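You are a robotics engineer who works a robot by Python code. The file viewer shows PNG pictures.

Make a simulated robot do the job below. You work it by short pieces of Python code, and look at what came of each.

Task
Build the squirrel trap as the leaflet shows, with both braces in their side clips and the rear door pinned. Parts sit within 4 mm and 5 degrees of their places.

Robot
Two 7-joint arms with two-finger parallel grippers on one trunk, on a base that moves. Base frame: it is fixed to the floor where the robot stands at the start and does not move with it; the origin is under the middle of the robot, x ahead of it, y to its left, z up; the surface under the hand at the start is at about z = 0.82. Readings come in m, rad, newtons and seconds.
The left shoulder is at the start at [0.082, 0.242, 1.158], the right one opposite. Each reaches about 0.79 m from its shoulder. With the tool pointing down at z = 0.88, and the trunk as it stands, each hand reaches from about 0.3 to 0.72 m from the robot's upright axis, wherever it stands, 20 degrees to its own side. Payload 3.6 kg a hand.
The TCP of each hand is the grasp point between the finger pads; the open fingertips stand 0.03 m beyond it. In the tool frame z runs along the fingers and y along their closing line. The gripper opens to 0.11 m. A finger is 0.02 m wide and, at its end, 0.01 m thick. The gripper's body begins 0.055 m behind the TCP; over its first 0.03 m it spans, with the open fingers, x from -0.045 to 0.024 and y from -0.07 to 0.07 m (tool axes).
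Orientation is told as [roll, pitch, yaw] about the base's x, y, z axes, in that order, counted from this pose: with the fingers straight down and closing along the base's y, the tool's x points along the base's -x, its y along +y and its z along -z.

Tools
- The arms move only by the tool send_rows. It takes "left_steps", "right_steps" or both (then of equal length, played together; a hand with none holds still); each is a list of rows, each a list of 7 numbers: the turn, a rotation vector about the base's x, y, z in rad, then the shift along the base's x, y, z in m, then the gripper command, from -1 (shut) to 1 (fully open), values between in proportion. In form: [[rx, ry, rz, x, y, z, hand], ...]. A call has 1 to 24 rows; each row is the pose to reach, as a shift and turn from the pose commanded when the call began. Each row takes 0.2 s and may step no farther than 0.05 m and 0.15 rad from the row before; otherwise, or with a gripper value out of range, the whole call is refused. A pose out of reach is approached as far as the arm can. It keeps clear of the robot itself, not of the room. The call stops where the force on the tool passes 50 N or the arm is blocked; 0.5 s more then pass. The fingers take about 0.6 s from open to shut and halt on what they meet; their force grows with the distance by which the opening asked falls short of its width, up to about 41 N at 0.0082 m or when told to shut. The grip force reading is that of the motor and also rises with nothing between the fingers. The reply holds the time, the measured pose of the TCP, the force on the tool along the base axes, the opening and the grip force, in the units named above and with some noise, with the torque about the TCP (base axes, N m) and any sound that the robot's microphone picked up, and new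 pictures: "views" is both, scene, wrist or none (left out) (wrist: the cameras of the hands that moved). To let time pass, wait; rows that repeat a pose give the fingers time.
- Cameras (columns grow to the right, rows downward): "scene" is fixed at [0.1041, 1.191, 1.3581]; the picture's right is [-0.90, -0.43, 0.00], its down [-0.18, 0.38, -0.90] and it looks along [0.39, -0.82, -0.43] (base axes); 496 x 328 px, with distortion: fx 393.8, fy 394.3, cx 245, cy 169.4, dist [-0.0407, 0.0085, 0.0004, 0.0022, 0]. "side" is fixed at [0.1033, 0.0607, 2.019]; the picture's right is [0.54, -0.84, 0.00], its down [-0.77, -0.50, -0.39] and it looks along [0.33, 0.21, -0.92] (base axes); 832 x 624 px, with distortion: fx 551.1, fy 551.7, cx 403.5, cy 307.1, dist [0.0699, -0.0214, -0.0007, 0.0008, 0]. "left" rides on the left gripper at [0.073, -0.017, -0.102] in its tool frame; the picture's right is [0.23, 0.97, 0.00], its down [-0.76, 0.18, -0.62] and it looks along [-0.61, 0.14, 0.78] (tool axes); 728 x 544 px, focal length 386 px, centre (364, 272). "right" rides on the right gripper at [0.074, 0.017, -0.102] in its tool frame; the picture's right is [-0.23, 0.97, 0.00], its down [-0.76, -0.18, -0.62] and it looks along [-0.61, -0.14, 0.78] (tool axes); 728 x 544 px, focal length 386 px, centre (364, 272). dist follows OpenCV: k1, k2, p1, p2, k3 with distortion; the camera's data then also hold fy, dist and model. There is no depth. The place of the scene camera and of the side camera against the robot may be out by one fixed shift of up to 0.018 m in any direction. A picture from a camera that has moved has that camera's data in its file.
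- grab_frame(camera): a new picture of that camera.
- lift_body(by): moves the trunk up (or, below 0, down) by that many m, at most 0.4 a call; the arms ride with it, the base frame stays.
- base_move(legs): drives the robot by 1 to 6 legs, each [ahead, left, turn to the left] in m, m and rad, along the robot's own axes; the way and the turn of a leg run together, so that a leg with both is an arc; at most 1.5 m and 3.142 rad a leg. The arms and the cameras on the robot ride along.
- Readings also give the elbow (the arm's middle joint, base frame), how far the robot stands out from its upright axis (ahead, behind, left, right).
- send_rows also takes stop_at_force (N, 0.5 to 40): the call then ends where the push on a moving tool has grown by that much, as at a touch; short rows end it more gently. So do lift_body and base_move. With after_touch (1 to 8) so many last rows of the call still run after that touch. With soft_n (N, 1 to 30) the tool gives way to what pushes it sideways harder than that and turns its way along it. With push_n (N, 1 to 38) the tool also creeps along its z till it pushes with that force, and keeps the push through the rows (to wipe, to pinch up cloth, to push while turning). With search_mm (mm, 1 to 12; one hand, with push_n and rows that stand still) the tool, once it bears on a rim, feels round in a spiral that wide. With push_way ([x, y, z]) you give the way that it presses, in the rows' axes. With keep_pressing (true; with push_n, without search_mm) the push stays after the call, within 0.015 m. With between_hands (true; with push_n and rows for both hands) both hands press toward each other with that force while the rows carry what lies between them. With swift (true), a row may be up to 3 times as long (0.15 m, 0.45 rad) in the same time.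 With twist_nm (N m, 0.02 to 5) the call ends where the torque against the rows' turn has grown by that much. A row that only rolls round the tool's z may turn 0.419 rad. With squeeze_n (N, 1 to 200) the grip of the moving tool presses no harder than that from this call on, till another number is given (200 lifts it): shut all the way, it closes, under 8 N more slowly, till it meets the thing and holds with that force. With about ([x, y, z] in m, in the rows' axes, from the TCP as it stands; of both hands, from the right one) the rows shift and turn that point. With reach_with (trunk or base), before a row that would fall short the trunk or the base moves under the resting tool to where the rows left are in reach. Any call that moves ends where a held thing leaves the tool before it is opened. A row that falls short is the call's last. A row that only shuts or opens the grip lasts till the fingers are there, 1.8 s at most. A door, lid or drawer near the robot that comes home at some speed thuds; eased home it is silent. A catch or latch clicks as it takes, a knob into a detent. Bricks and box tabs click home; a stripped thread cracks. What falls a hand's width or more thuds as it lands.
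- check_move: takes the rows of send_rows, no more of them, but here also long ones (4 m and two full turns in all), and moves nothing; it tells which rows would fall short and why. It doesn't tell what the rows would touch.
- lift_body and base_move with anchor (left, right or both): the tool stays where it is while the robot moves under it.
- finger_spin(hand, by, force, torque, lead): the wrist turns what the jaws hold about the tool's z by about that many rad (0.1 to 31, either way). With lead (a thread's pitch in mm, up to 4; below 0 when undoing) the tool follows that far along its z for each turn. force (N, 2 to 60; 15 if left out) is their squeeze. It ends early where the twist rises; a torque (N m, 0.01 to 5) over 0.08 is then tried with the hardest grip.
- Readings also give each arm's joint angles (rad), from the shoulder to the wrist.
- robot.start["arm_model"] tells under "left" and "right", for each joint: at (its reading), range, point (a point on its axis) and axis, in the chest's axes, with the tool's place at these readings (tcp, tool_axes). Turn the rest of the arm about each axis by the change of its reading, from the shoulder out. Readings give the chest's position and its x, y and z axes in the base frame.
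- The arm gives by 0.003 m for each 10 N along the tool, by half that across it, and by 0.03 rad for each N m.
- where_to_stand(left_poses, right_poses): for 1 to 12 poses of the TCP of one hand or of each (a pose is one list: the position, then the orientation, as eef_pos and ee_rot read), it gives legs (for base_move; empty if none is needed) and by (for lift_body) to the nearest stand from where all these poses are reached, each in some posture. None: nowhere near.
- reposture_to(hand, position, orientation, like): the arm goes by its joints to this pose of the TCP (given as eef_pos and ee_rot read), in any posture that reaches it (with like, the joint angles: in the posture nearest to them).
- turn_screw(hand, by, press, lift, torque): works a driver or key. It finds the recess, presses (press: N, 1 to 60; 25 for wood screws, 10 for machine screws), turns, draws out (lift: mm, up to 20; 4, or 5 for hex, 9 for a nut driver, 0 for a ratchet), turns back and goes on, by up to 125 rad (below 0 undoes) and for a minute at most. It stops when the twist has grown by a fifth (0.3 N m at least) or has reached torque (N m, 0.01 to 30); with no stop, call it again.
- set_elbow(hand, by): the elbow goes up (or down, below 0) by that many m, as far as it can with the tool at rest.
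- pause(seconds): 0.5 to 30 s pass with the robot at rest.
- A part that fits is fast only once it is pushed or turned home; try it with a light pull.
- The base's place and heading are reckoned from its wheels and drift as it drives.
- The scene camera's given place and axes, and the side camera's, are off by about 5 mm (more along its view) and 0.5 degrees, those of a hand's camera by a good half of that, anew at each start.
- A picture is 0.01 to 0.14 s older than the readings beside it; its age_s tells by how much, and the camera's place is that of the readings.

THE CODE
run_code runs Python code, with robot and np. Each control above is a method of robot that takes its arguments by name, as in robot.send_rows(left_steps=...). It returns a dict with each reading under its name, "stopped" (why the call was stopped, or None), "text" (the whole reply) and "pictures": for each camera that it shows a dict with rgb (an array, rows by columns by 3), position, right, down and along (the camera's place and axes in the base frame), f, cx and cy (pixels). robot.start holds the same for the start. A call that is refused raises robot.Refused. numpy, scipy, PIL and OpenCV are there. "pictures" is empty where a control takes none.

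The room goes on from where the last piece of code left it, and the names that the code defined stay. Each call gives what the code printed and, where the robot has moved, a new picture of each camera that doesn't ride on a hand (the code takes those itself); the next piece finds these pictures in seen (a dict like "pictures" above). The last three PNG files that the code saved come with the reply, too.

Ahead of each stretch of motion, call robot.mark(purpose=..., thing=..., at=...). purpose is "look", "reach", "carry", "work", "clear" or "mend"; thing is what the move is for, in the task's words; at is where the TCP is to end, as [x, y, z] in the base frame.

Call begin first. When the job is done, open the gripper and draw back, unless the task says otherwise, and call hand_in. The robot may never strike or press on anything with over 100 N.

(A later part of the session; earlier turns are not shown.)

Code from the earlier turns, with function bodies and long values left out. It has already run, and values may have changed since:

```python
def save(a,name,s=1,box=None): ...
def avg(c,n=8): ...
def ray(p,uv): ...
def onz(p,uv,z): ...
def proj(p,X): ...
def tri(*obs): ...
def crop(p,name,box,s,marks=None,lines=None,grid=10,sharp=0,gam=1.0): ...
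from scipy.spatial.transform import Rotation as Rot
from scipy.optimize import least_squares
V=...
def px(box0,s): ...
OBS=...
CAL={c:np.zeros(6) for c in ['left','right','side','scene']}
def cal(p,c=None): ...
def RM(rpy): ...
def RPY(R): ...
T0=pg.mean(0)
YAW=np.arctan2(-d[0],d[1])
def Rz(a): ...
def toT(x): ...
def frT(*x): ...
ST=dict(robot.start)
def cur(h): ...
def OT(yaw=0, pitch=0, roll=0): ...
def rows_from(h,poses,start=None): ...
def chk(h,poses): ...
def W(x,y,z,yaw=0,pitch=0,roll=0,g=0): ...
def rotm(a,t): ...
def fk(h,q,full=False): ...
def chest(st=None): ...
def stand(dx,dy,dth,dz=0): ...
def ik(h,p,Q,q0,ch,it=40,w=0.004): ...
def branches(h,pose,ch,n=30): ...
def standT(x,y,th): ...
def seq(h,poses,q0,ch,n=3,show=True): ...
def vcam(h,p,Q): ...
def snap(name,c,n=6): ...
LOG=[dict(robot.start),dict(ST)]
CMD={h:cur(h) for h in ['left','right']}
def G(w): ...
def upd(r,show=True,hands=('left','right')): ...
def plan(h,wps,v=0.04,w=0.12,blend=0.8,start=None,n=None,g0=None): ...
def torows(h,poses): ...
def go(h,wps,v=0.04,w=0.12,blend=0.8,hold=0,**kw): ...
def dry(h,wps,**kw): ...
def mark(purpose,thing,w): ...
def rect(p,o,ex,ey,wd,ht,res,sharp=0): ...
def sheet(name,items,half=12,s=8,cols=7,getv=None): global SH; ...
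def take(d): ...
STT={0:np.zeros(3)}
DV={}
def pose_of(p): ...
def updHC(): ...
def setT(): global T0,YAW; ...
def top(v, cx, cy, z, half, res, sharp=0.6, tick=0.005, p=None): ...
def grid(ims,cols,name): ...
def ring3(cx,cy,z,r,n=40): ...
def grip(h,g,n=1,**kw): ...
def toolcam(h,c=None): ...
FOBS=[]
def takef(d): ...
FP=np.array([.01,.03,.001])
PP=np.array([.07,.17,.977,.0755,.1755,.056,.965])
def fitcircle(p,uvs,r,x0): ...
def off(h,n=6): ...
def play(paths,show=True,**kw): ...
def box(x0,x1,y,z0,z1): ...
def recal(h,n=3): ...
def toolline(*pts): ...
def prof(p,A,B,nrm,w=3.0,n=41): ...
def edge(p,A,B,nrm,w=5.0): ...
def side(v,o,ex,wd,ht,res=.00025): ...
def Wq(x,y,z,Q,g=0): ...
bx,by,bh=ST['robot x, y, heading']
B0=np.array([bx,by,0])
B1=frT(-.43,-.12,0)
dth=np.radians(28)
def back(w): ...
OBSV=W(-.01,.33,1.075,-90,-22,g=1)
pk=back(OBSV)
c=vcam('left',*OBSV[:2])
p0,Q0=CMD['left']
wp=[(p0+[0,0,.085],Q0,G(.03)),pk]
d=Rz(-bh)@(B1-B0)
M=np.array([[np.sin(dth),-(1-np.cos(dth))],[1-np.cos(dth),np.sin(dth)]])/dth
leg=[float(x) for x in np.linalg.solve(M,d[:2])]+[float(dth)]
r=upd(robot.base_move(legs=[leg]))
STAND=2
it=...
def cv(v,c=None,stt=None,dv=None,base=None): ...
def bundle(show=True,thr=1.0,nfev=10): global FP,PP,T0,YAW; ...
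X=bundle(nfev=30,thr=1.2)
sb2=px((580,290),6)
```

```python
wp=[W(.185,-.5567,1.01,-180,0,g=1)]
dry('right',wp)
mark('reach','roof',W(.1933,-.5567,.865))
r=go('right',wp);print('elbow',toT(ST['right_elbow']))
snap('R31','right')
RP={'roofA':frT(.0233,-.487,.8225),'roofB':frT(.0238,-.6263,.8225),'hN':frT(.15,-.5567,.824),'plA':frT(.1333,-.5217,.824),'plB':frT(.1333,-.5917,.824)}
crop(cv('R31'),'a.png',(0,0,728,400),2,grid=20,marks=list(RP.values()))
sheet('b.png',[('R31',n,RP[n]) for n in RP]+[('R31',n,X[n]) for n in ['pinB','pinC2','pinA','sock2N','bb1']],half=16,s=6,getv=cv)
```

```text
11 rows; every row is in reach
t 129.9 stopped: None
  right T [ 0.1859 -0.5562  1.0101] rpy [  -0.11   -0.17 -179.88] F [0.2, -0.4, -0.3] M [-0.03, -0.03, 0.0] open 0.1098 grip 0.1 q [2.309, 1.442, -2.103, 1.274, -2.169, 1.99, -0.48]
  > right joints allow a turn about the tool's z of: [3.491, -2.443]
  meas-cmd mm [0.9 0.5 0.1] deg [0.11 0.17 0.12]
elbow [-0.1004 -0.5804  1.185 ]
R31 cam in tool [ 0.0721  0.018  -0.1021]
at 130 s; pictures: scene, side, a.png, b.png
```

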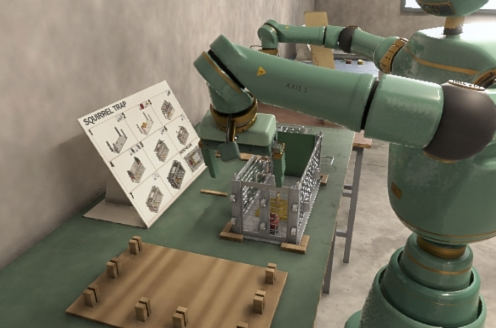

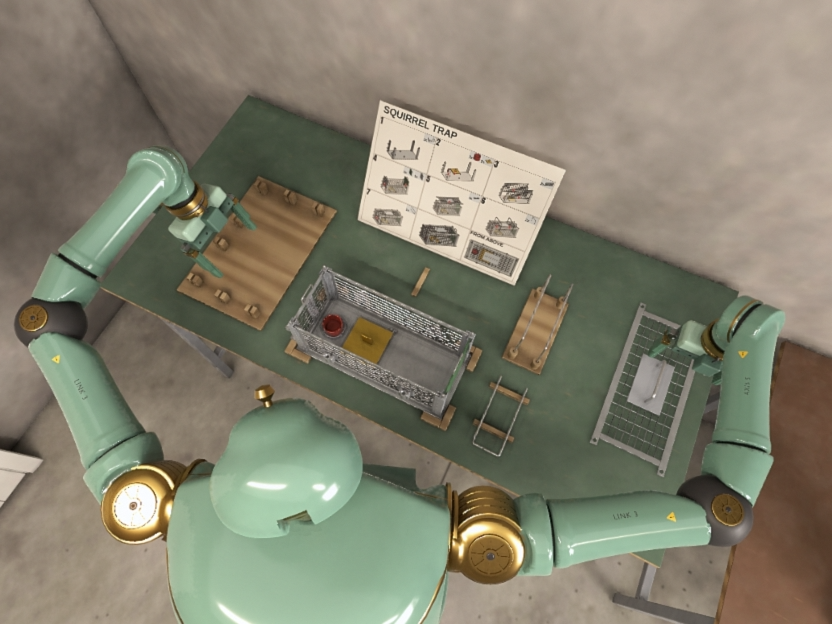

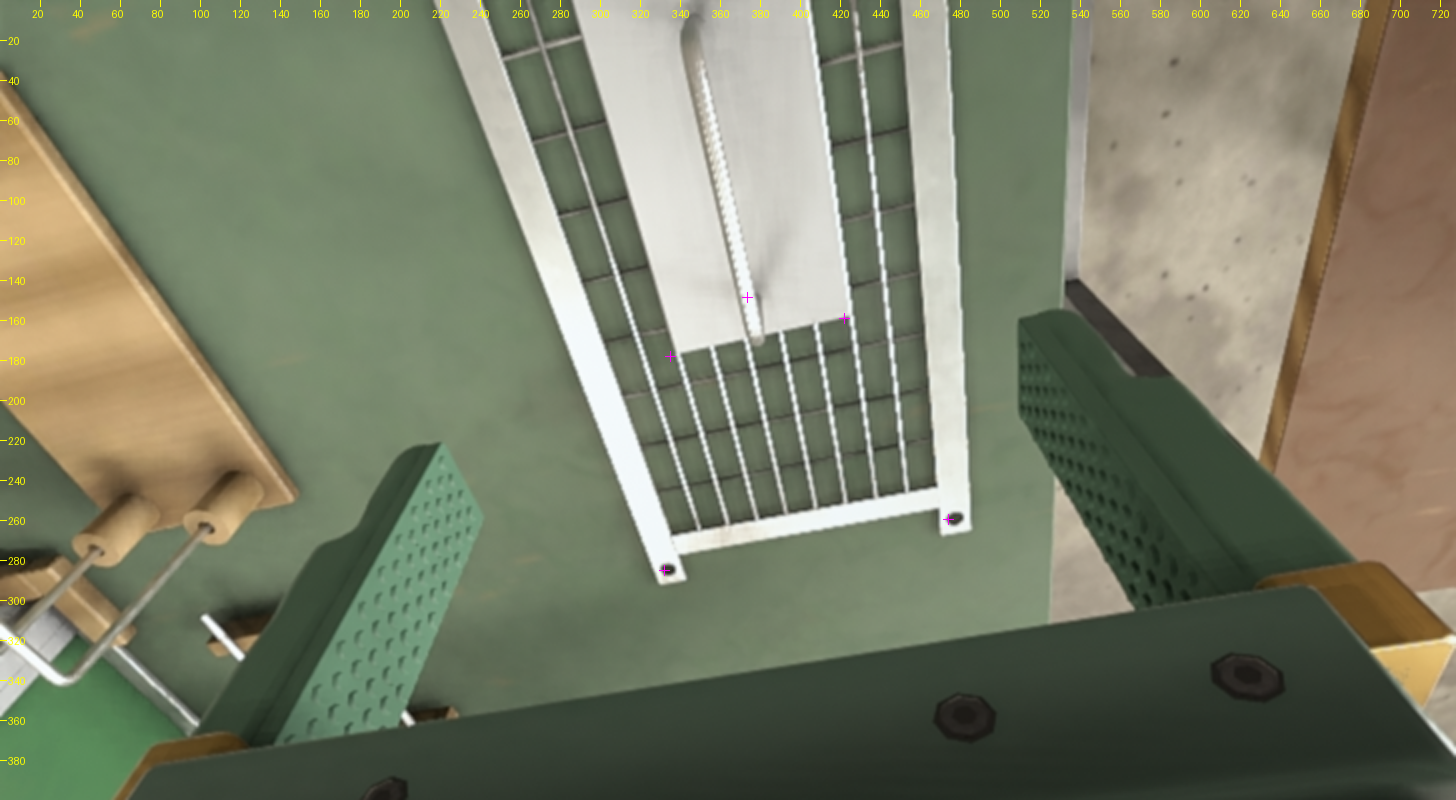

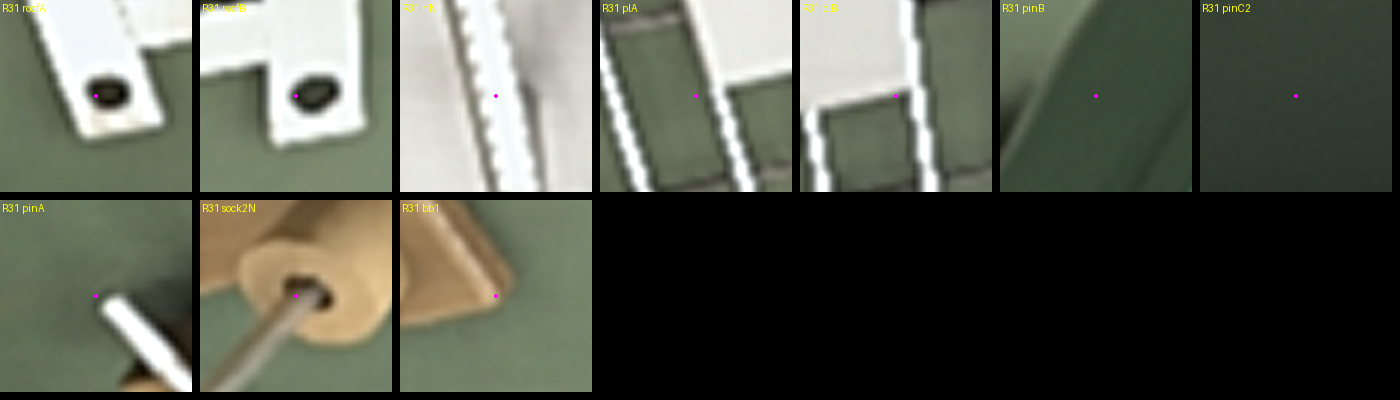

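```python
take({('R31','roofA'):(108,92),('R31','roofB'):(315,93),('R31','pinA'):(109,300),('R31','sock2N'):(308,293),('R31','bb1'):(499,302)})
OBS['roofA']['S']=sb2(88,902); OBS['roofB']['S']=sb2(489,1090); del OBS['roofA']['R0'],OBS['roofB']['R0']
X=bundle(thr=1.5)
R=cv('R31')
for n in ['roofA','roofB']: print(n,toT(X[n]),toT(onz(R,OBS[n]['R31'],.8228)))
for n,uv in {'hC':(375,99),'hD':(745,251)}.items(): print(n,toT(onz(cv('S1'),sb2(*uv),.8228)))
print('handle',[toT(onz(R,uv,z)) for z in(.86,.863) for uv in [(349,30),(377.5,167)]])
print('edges',[toT(onz(R,uv,.8228)) for uv in [(217,0),(329,291.5),(472.5,0),(485.3,264.5)]])
```

```text
left [-0.9  1.5 -2.6 -0.6 -0.9  2.3] +- [0.2 0.4 0.5 1.1 1.  0.8]
right [ 1.8 -1.1 -2.1 -2.3 -2.7  0.5] +- [0.2 0.4 0.5 1.  1.  0.9]
side [ 5.5 12.7 -0.1  1.8 -5.1 -3.4] +- [3.7 3.7 1.3 2.9 2.9 1.4]
scene [12.4  1.3  6.9  2.9  4.4  7.7] +- [1.7 1.6 1.6 1.6 1.7 2.2]
T0 [0.396  0.3116 0.    ] yaw 7.696 +- [0.46 0.51 1.31] PP [0.07   0.1699 0.979  0.0758 0.1756 0.0558 0.9659] FP [0.0096 0.0302 0.002 ] nfev 10
{0: array([-2.1,  5. , 13.6]), 1: array([-2.2,  4.2, 13.2])} {'L30': [-0.3, -0.1, 0.2, 0.0, -0.2, -0.6], 'R30': [0.2, -0.2, -0.0, 0.9, -0.4, -0.3], 'R31': [0.1, 0.3, -0.1, 0.4, -0.2, -0.7]}
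pegFN [-0.07   -0.1699  0.979 ] +- [] {'R0': [2.1, 1.0]}
pegFF [ 0.07   -0.1699  0.979 ] +- [] {'L0': [-0.4, 1.9]}
roofA [ 0.0239 -0.488   0.822 ] [ 0.0245 -0.4883  0.8228]
roofB [ 0.0244 -0.6281  0.8226] [ 0.0245 -0.6282  0.8228]
hC [ 0.3642 -0.4876  0.8228]
hD [ 0.3638 -0.6273  0.8228]
handle [array([ 0.2336, -0.5592,  0.86  ]), array([ 0.1511, -0.5581,  0.86  ]), array([ 0.2339, -0.5594,  0.863 ]), array([ 0.1524, -0.5583,  0.863 ])]
edges [array([ 0.2633, -0.4818,  0.8228]), array([ 0.0169, -0.4809,  0.8228]), array([ 0.2275, -0.6348,  0.8228]), array([ 0.0164, -0.6351,  0.8228])]
at 130 s; pictures: none, as the robot has not moved
```

```python
recal('right',1)
gx,gy=.1944,-.5582
r=go('right',[W(gx,gy,.93,-180,g=G(.05)),W(gx,gy,.868,-180,g=G(.035))],v=.03);print('elbow',toT(ST['right_elbow']))
r=grip('right',-1)
snap('R32','right')
tcr=toolcam('right'); p=dict(tcr,rgb=V['R32']['rgb'])
def rect3(x0,x1,y0,y1,z): return np.array([[x0,y0,z],[x1,y0,z],[x1,y1,z],[x0,y1,z],[x0,y0,z]])
crop(p,'a.png',(0,0,728,400),2,grid=20,lines=[rect3(-.06,.06,-.035,.035,.044),rect3(-.177,.06,-.077,.077,.0452)])
```

```text
cmd offset [0.9379 0.5074 0.1   ]
t 131.8 stopped: None
  right T [ 0.1939 -0.5585  0.8679] rpy [  -0.34   -0.34 -179.81] F [0.4, 0.7, -0.4] M [0.01, 0.04, 0.02] open 0.04 grip 0.1 q [1.864, 1.36, -2.108, 1.161, -1.773, 1.424, -0.293]
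  > right joints allow a turn about the tool's z of: [3.316, -2.618]
  meas-cmd mm [-0.5 -0.3 -0.1] deg [0.34 0.34 0.19]
elbow [-0.0793 -0.5618  1.1587]
t 132.6 stopped: None
  right T [ 0.1934 -0.5587  0.8674] rpy [  -0.34   -0.23 -179.81] F [0.5, 0.6, 0.1] M [0.04, -0.01, -0.03] open 0.0054 grip 41.1 q [1.862, 1.361, -2.108, 1.161, -1.772, 1.422, -0.293]
  > right joints allow a turn about the tool's z of: [3.316, -2.618]
  meas-cmd mm [-1.  -0.5 -0.6] deg [0.34 0.23 0.19]
R32 cam in tool [ 0.0735  0.0166 -0.1015]
at 133 s; pictures: scene, side, a.png
```

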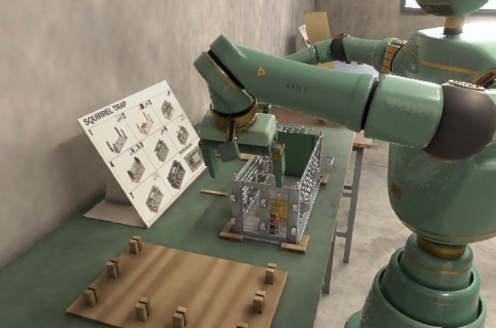

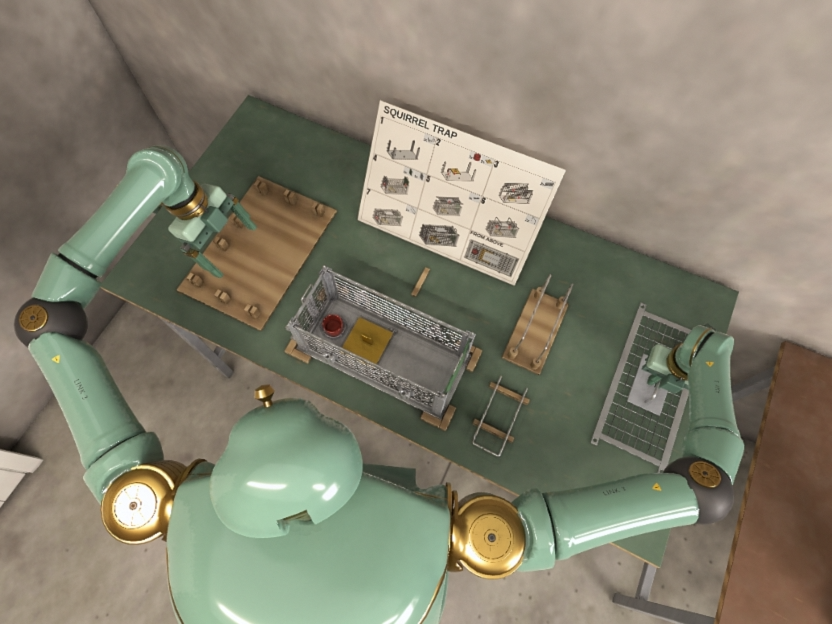

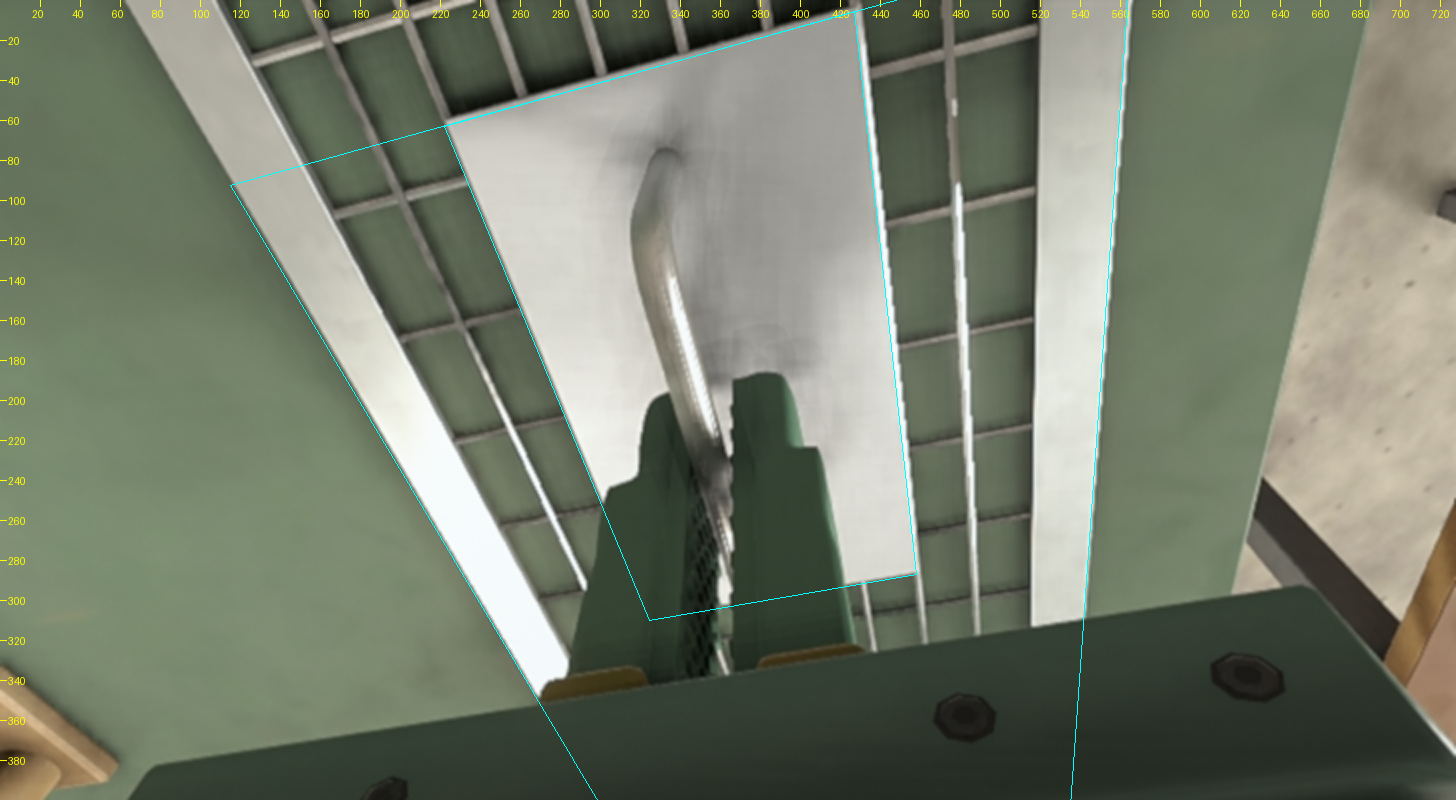

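```python
mark('carry','roof',W(0,0,1.014))
ry=-.0003
wp=[W(gx,gy,.97,-180,g=-1),W(.16,-.47,1.075,-160,g=-1),W(.05,-.17,1.08,-110,g=-1),W(0,ry,1.075,-90,g=-1),W(0,ry,1.035,-90,g=-1)]
dry('right',wp,blend=.7)
r=go('right',wp,v=.038,w=.11,blend=.7);print('elbow',toT(ST['right_elbow']))
snap('R33','right');snap('L33','left');snap('S33','side');snap('C33','scene')
def holes(z,dx=0,dy=0): return [ring3(sx*.07+dx,sy*.17+dy,z,.004,16) for sx in(-1,1) for sy in(-1,1)]
PG=[X[n] for n in ['pegRN','pegRF','pegFN','pegFF','RNo','RFo']]
crop(cv('L33'),'a.png',(235,200,455,320),7,grid=10,lines=holes(.9898),marks=PG)
p=dict(tcr,rgb=V['R33']['rgb'])
crop(p,'b.png',(0,0,728,400),2,grid=20,lines=[rect3(-.06,.06,-.035,.035,.044),rect3(-.177,.06,-.077,.077,.0452)])
crop(cv('S33'),'c.png',(275,250,495,430),6,grid=10,lines=holes(.9898))
```

```text
22 rows; every row is in reach
t 138.2 stopped: None
  right T [-0.0002 -0.0015  1.0363] rpy [ -0.34  -0.17 -90.2 ] F [-0.8, -0.6, -4.3] M [-0.01, 0.01, 0.04] open 0.0054 grip 41.0 q [2.025, 0.354, -1.7, 1.805, -1.871, 1.791, -0.346]
  > right joints allow a turn about the tool's z of: [3.84, -2.618]
  meas-cmd mm [-0.2 -1.2  1.3] deg [-0.17  0.34 -0.2 ]
elbow [ 0.0337 -0.2888  1.2432]
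R33 cam in tool [ 0.0742  0.0163 -0.1004]
L33 cam in tool [ 0.0749 -0.0162 -0.1019]
at 138 s; pictures: scene, side, a.png, b.png, c.png
```

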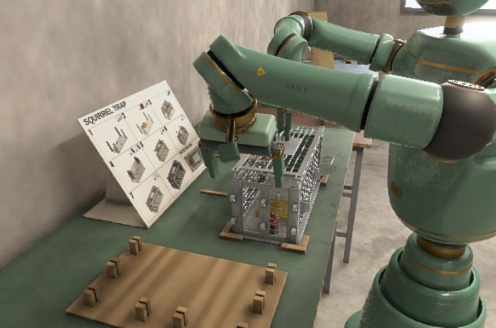

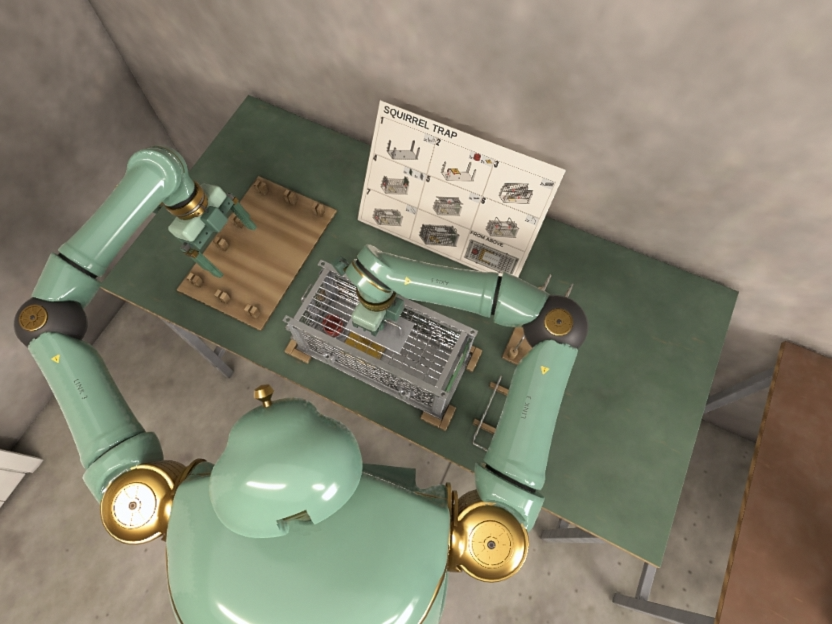

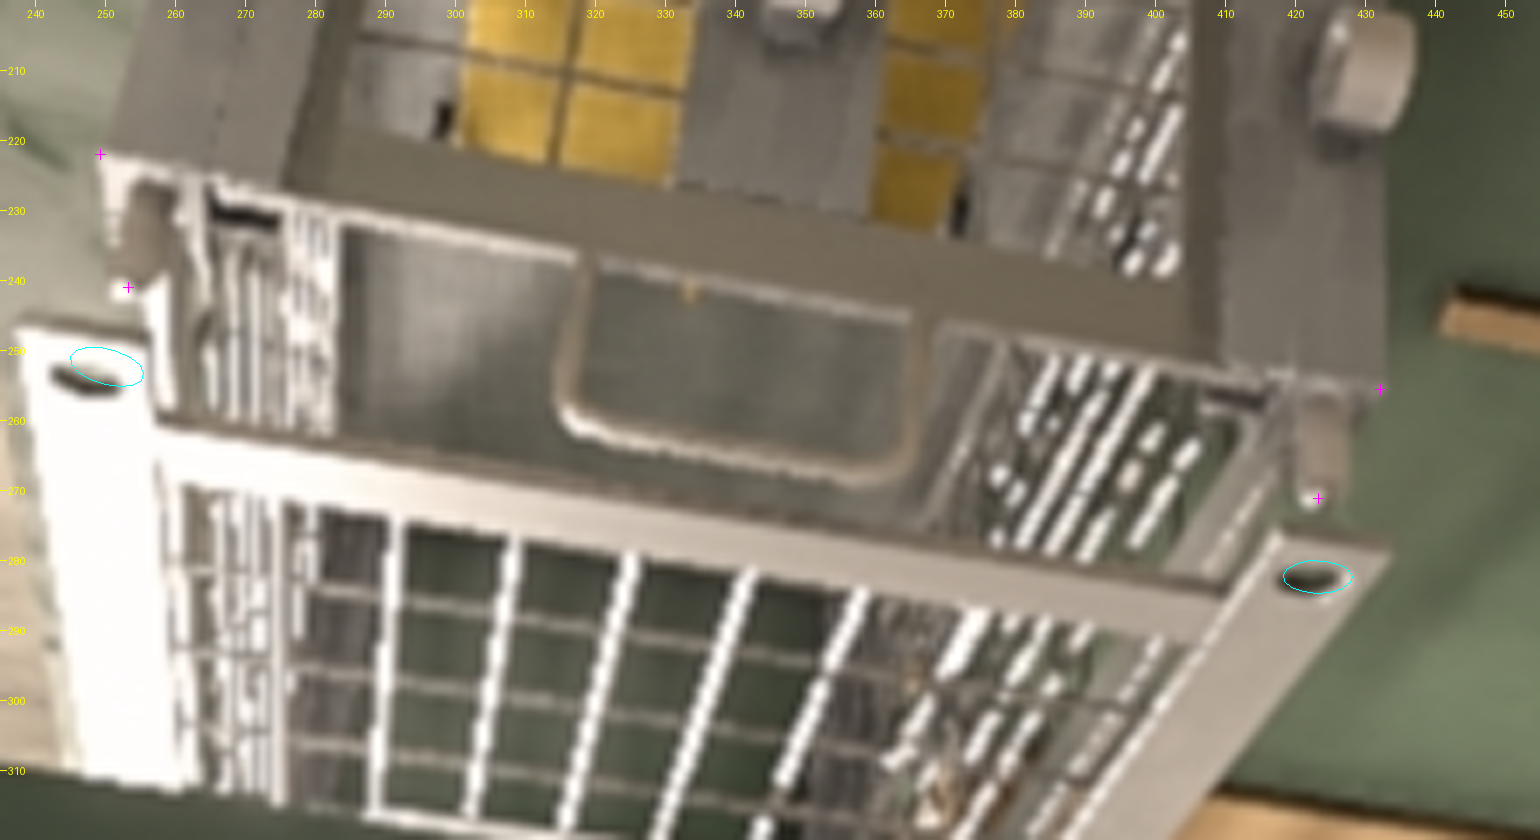

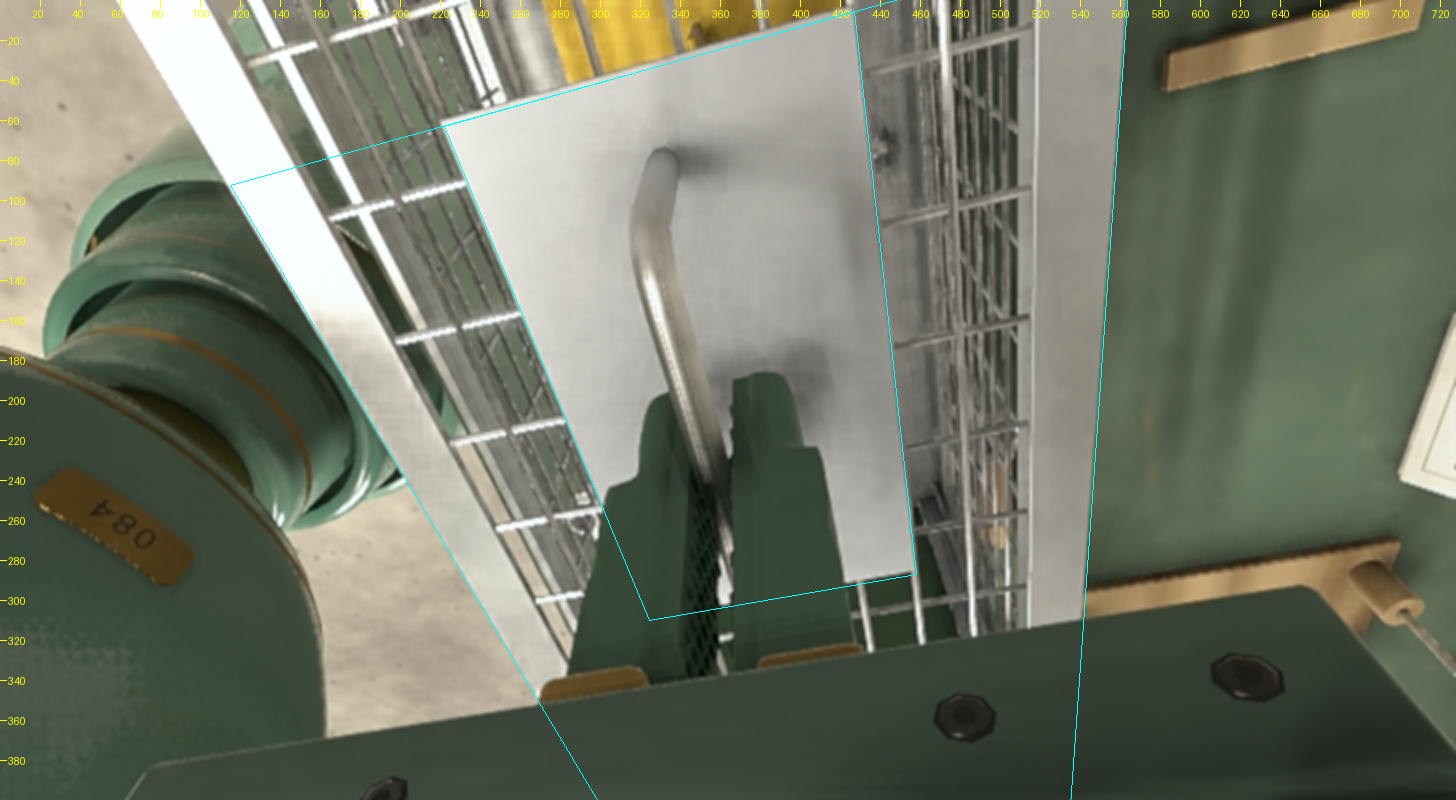

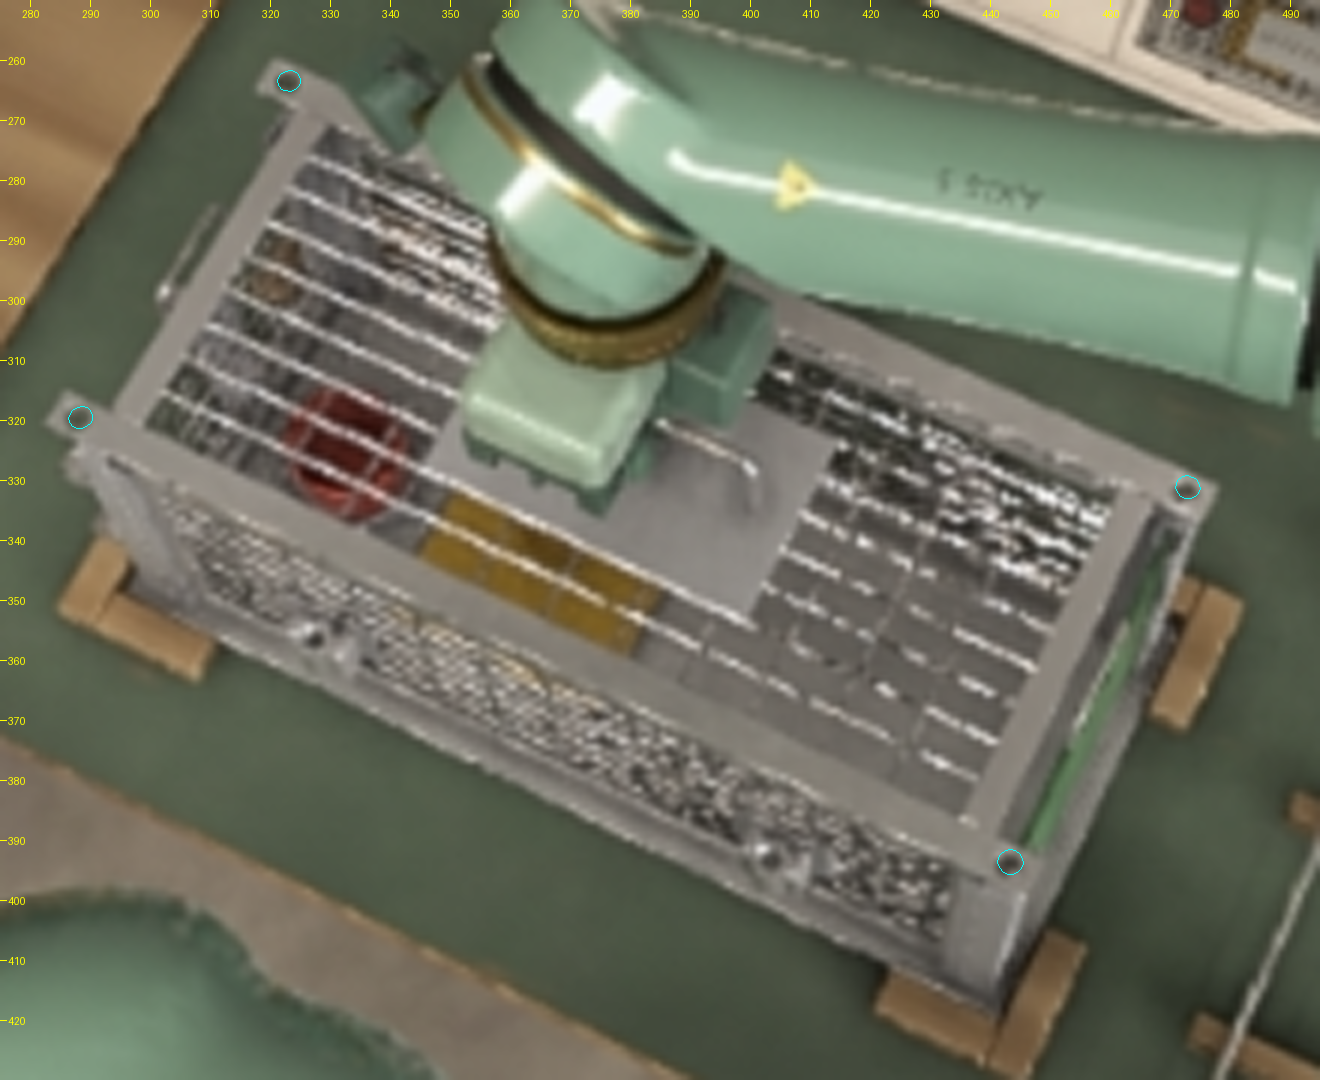

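```python
r=go('right',[W(.0009,0,1.031,-90.05,g=-1),W(.0009,0,1.008,-90.05,g=-1)],v=.004,blend=0,stop_at_force=7)
snap('R34','right');snap('L34','left');snap('S34','side');snap('C34','scene')
crop(cv('L34'),'a.png',(235,190,455,320),7,grid=10,lines=holes(.9688),marks=PG)
crop(cv('S34'),'c.png',(275,250,495,430),6,grid=10,lines=holes(.9688))
```

```text
t 140.6 stopped: stopped in row 9 (right hand): the force on the tool changed by as much as was asked; the commanded pose now lies on the row's line, as far along as the tool got
  right T [-0.0006 -0.0005  1.0129] rpy [ -0.34  -0.17 -90.2 ] F [0.6, 0.2, -3.9] M [-0.05, -0.06, 0.07] open 0.0054 grip 41.1 q [1.984, 0.356, -1.721, 1.815, -1.899, 1.754, -0.321]
  > right joints allow a turn about the tool's z of: [3.84, -2.618]
  > stopped in row 9 (right hand): the force on the tool changed by as much as was asked; the commanded pose now lies on the row's line, as far along as the tool got
  meas-cmd mm [-1.5 -0.5  0. ] deg [-0.17  0.34 -0.15]
R34 cam in tool [ 0.0725  0.0173 -0.102 ]
L34 cam in tool [ 0.0749 -0.0162 -0.1019]
at 141 s; pictures: scene, side, a.png, c.png
```

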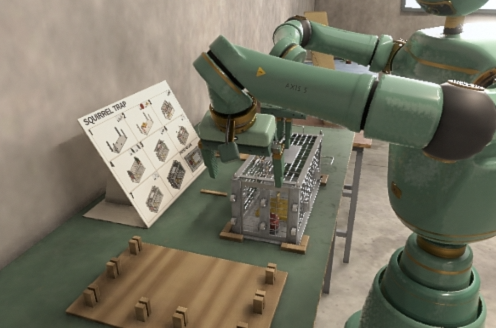

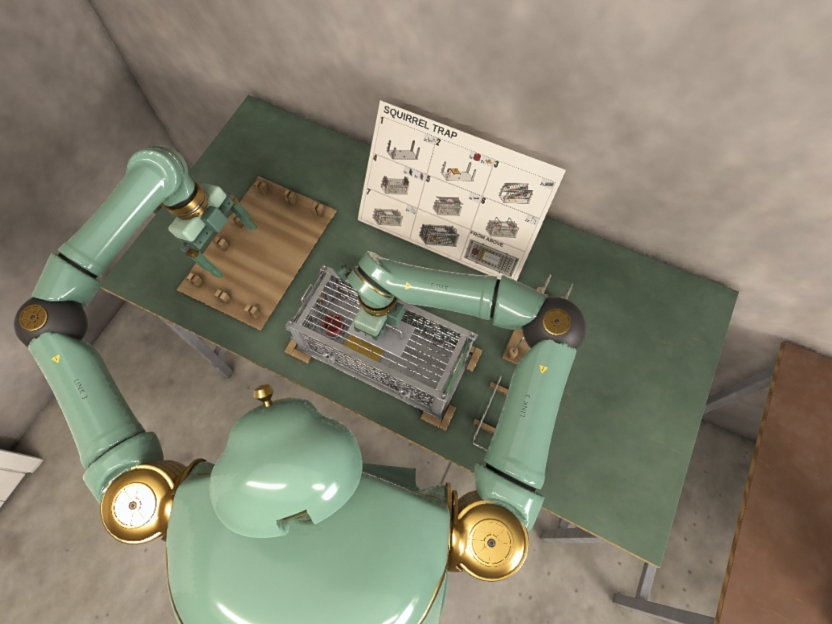

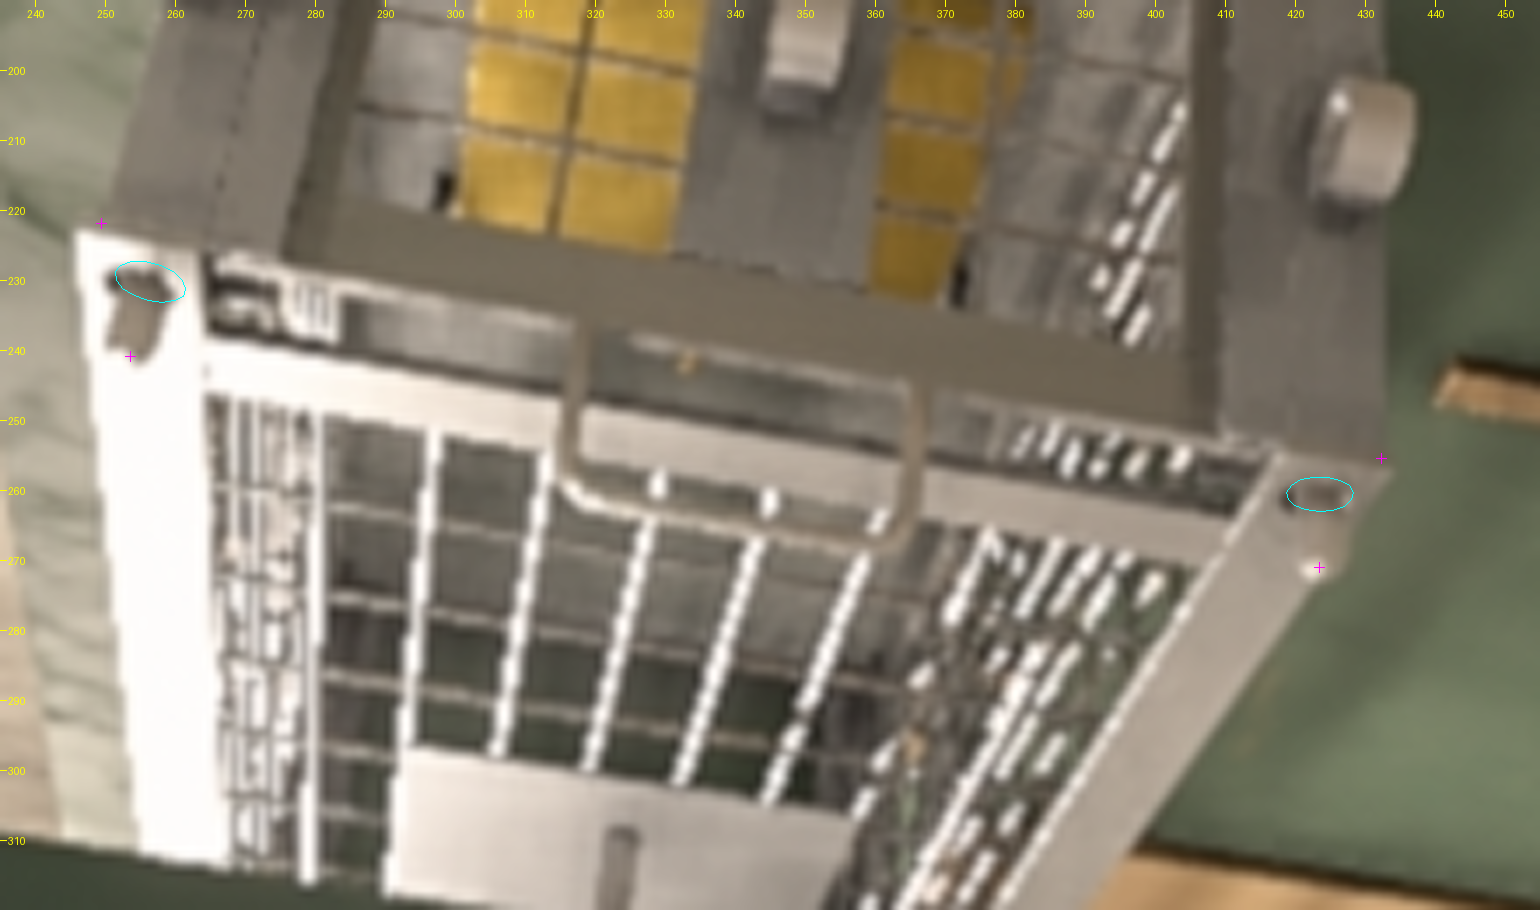

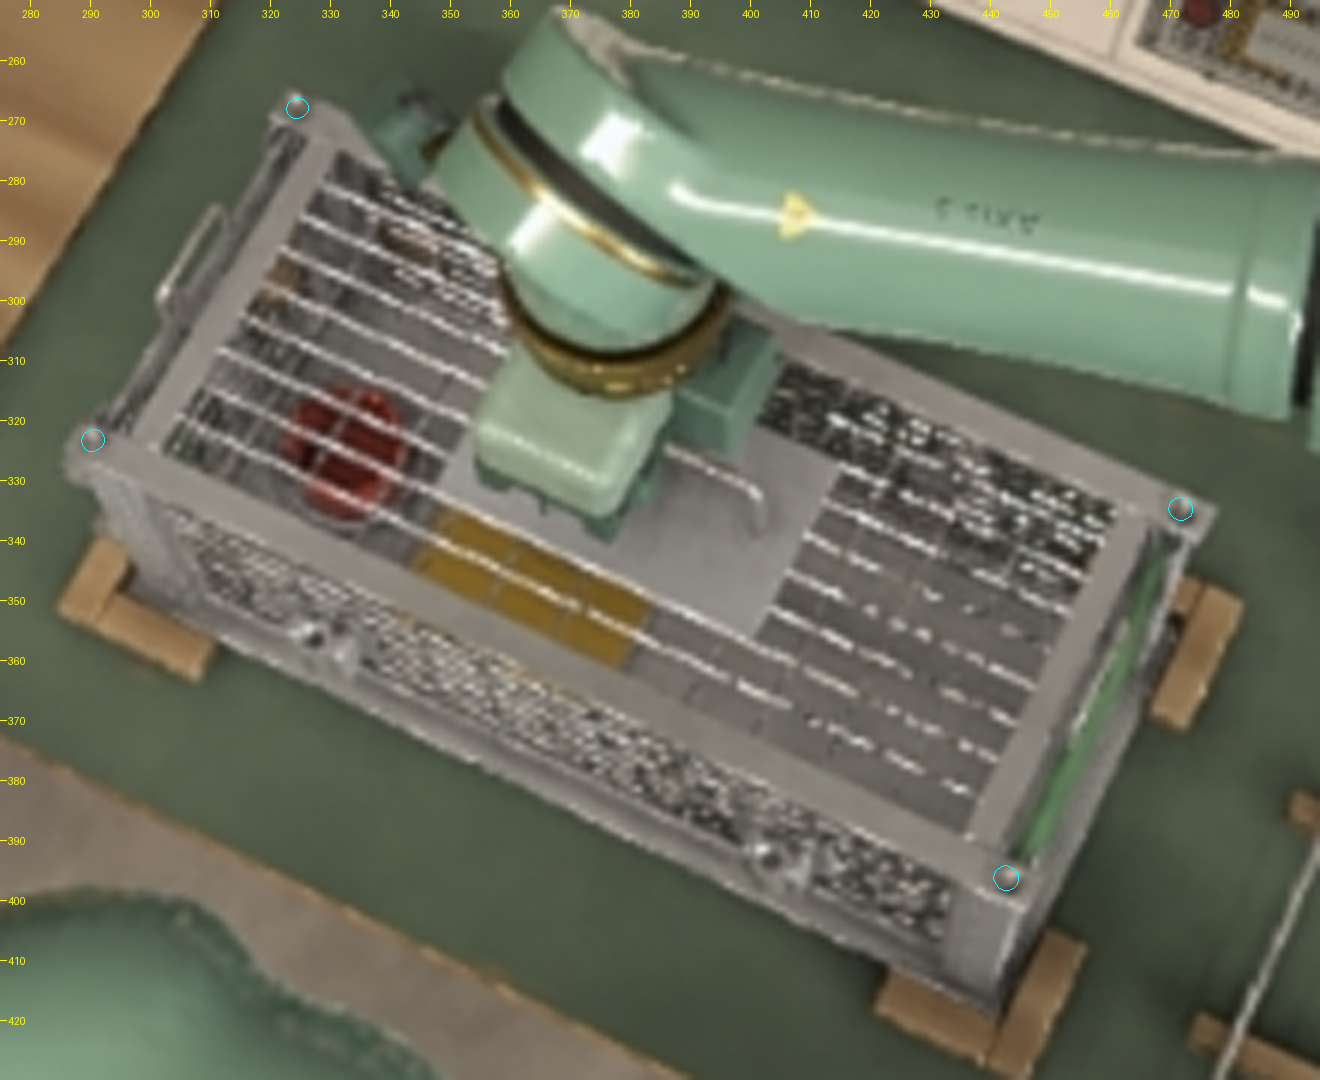

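```python
p0,Q0=CMD['right']
mark('clear','roof',(p0+[0,0,.06],))
r=grip('right',G(.035))
wp=[(p0+[0,0,.07],Q0,G(.035)),W(.17,-.2,1.07,-150,g=G(.035)),W(.2275,-.265,1.01,-180,g=G(.035))]
dry('right',wp,blend=.7)
mark('reach','first brace',W(.2275,-.265,.967))
r=go('right',wp,w=.13,blend=.7);print('elbow',toT(ST['right_elbow']))
snap('R35','right');snap('L35','left');snap('S35','side');snap('C35','scene')
def brace(xc,y,z,dy=0,L=.114): return frT([[xc-.08,y+dy,z-L],[xc-.08,y,z],[xc+.08,y,z],[xc+.08,y+dy,z-L]])
crop(cv('R35'),'a.png',(200,0,620,340),3,grid=20,lines=[brace(.1995,-.265,.942,.0035),brace(.1995,-.3143,.942,-.003)])
```

```text
t 141.3 stopped: None
  right T [-0.0005 -0.0001  1.0131] rpy [  0.11  -0.06 -90.14] F [0.0, 0.0, 0.2] M [-0.02, 0.01, -0.01] open 0.035 grip 0.1 q [1.986, 0.356, -1.723, 1.82, -1.904, 1.752, -0.314]
  > right joints allow a turn about the tool's z of: [3.84, -2.618]
  meas-cmd mm [-1.4 -0.1  0.2] deg [-0.06 -0.11 -0.09]
17 rows; every row is in reach
t 144.9 stopped: None
  right T [ 0.2268 -0.2675  1.0087] rpy [ -0.06  -0.06 179.96] F [-0.6, -0.3, -0.1] M [0.02, -0.05, 0.0] open 0.035 grip 0.0 q [1.981, 0.913, -1.829, 1.386, -2.004, 1.859, 0.22]
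  > right joints allow a turn about the tool's z of: [3.142, -3.142]
  meas-cmd mm [-0.7 -2.5 -1.3] deg [ 0.06  0.06 -0.04]
elbow [ 0.0061 -0.4544  1.2036]
R35 cam in tool [ 0.073   0.0159 -0.1029]
L35 cam in tool [ 0.0749 -0.0162 -0.1019]
at 145 s; pictures: scene, side, a.png
```

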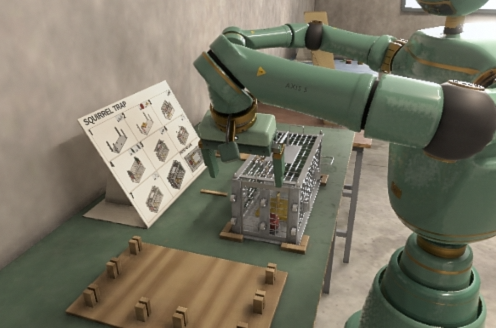

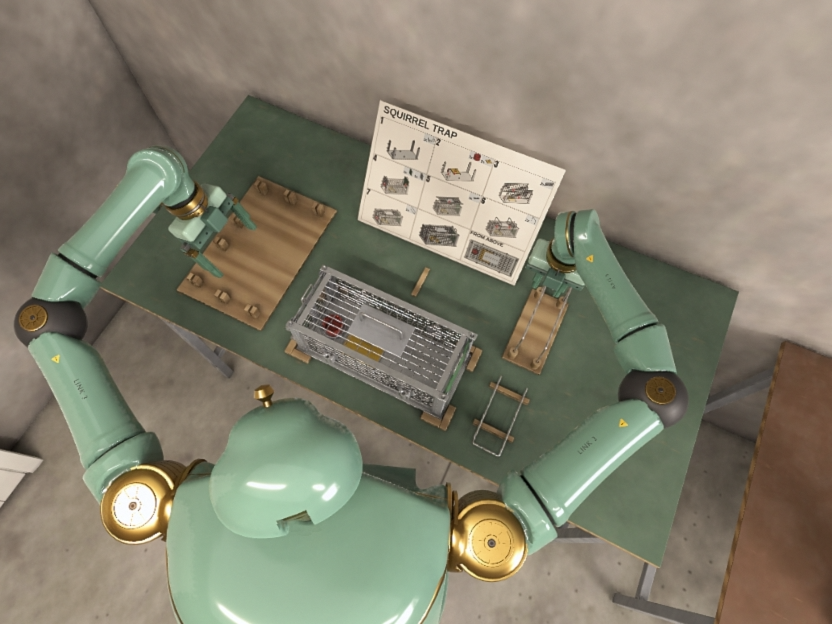

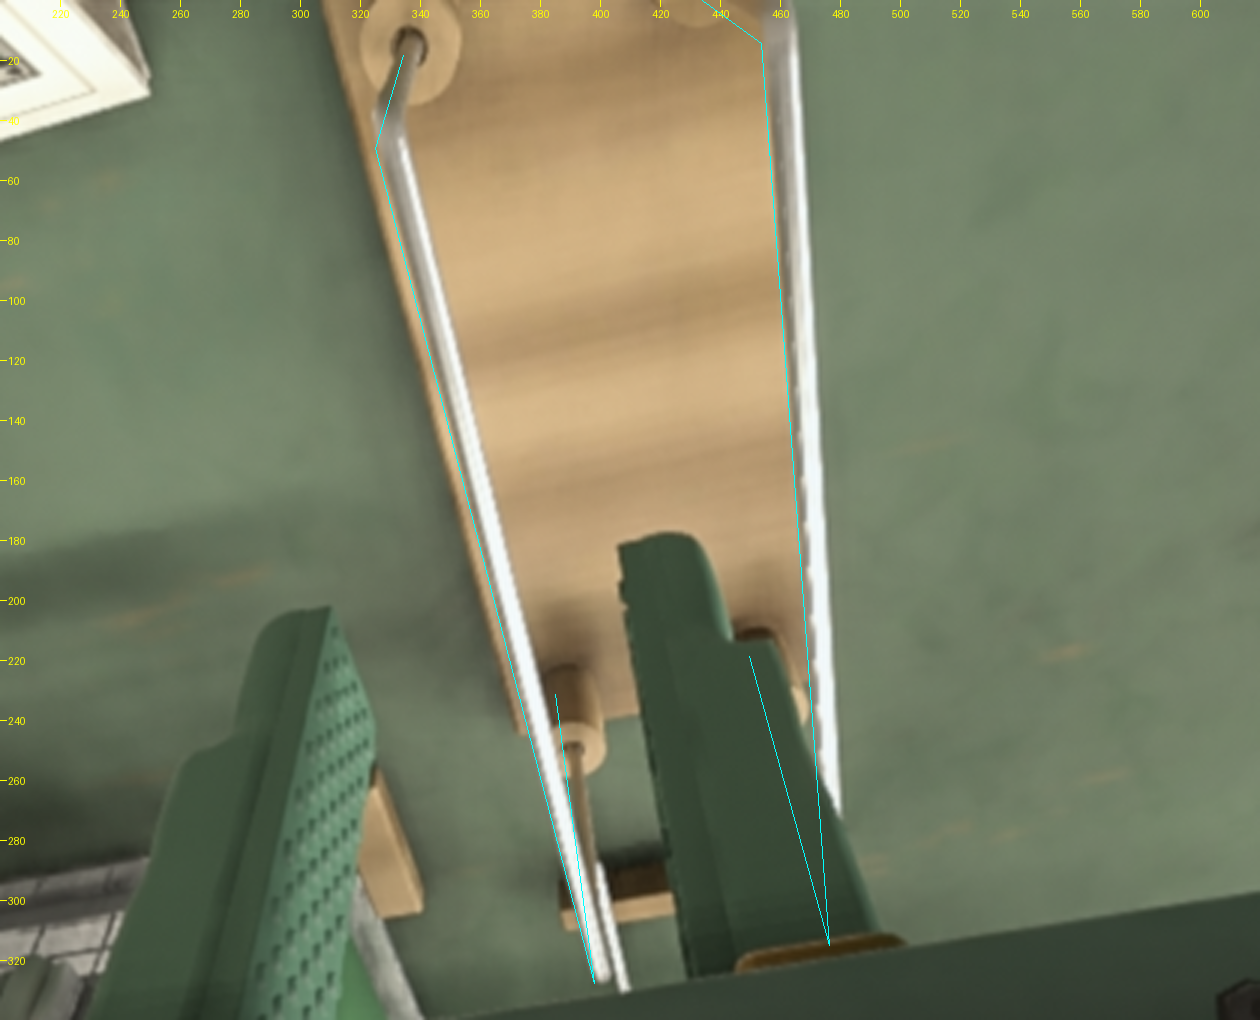

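```python
it=[('R35',n) for n in ['sock1N','br1N','br1F','br2F','lfBR']]
CL={'cFF':frT(.08,-.09,.8965),'cFR':frT(.08,.09,.8965),'cNF':frT(-.08,-.09,.8965),'cNR':frT(-.08,.09,.8965)}
items=[(v,n,X[n]) for v,n in it]+[('R30',n,CL[n]) for n in ['cFF','cFR']]+[('S35',n,CL[n]) for n in ['cNF','cNR']]+[('C35',n,CL[n]) for n in ['cNF','cNR']]+[('L23','cFF',CL['cFF']),('L25','cNR',CL['cNR']),('L18','cFR',CL['cFR'])]
sheet('a.png',items,half=16,s=6,getv=cv)
```

```text
at 145 s; pictures: a.png
```

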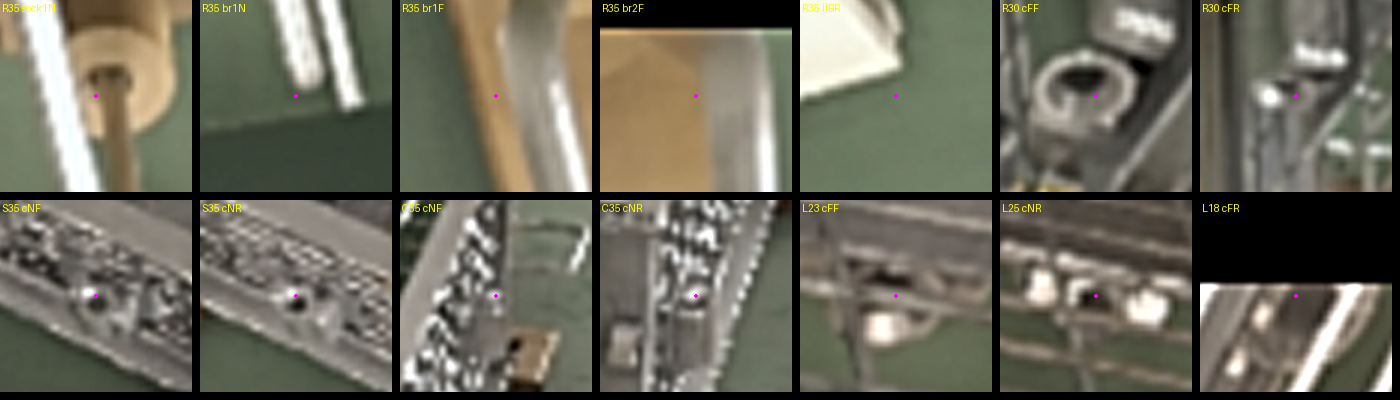

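```python
take({('R35','sock1N'):(110,78),('R35','br1N'):(310,84),('R35','lfBR'):(903,68),('R35','br1F'):(528,50)})
q,cx,cy,s=SH[('R30','cFF')]; cFFuv=(q[0]+(1086-cx)/s,q[1]+(90-cy)/s)
X=bundle(thr=1.5)
print([toT(X[n]) for n in ['br1N','br1F','sock1N']], 'clip',toT(onz(cv('R30'),cFFuv,.8965)))
R=cv('R35'); print([toT(onz(R,uv,.942)) for uv in [(329.5,48),(400.5,324),(460.5,20),(476,250)]], toT(onz(R,(336.5,15.7),.8575)))
```

```text
left [-0.9  1.6 -2.8 -0.7 -0.9  2.3] +- [0.2 0.4 0.5 1.  1.  0.8]
right [ 1.7 -0.9 -2.3 -2.7 -2.9  0.6] +- [0.2 0.4 0.5 1.  0.9 0.8]
side [ 6.5 13.7 -0.4  2.7 -5.7 -3.4] +- [3.7 3.7 1.3 2.9 2.8 1.4]
scene [12.5  0.8  6.6  2.6  4.2  7.6] +- [1.7 1.6 1.6 1.6 1.6 2.1]
T0 [0.3966 0.311  0.    ] yaw 7.722 +- [0.41 0.45 1.2 ] PP [0.0701 0.1699 0.9792 0.0758 0.1757 0.0559 0.9661] FP [0.0096 0.03   0.002 ] nfev 9
{0: array([-1.6,  4.5, 14. ]), 1: array([-1.6,  3.7, 13.7])} {'L30': [-0.0, -0.3, 0.3, -0.2, -0.4, -0.0], 'R30': [0.3, -0.4, -0.2, 0.9, -0.8, -0.2], 'R31': [0.3, 0.1, -0.2, -0.1, -0.7, -0.7], 'R35': [-0.6, 0.6, 0.1, 0.7, 1.1, -0.5]}
pegFN [-0.0701 -0.1699  0.9792] +- [] {'R0': [2.1, 1.1]}
pegFF [ 0.0701 -0.1699  0.9792] +- [] {'L0': [-0.4, 1.9]}
[array([ 0.119 , -0.2656,  0.9427]), array([ 0.2807, -0.2658,  0.9421]), array([ 0.1189, -0.2632,  0.8581])] clip [ 0.0815 -0.0902  0.8965]
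[array([ 0.2783, -0.2653,  0.942 ]), array([ 0.1206, -0.2655,  0.942 ]), array([ 0.2758, -0.3152,  0.942 ]), array([ 0.1682, -0.3152,  0.942 ])] [ 0.2813 -0.2639  0.8575]
at 145 s; pictures: none, as the robot has not moved
```

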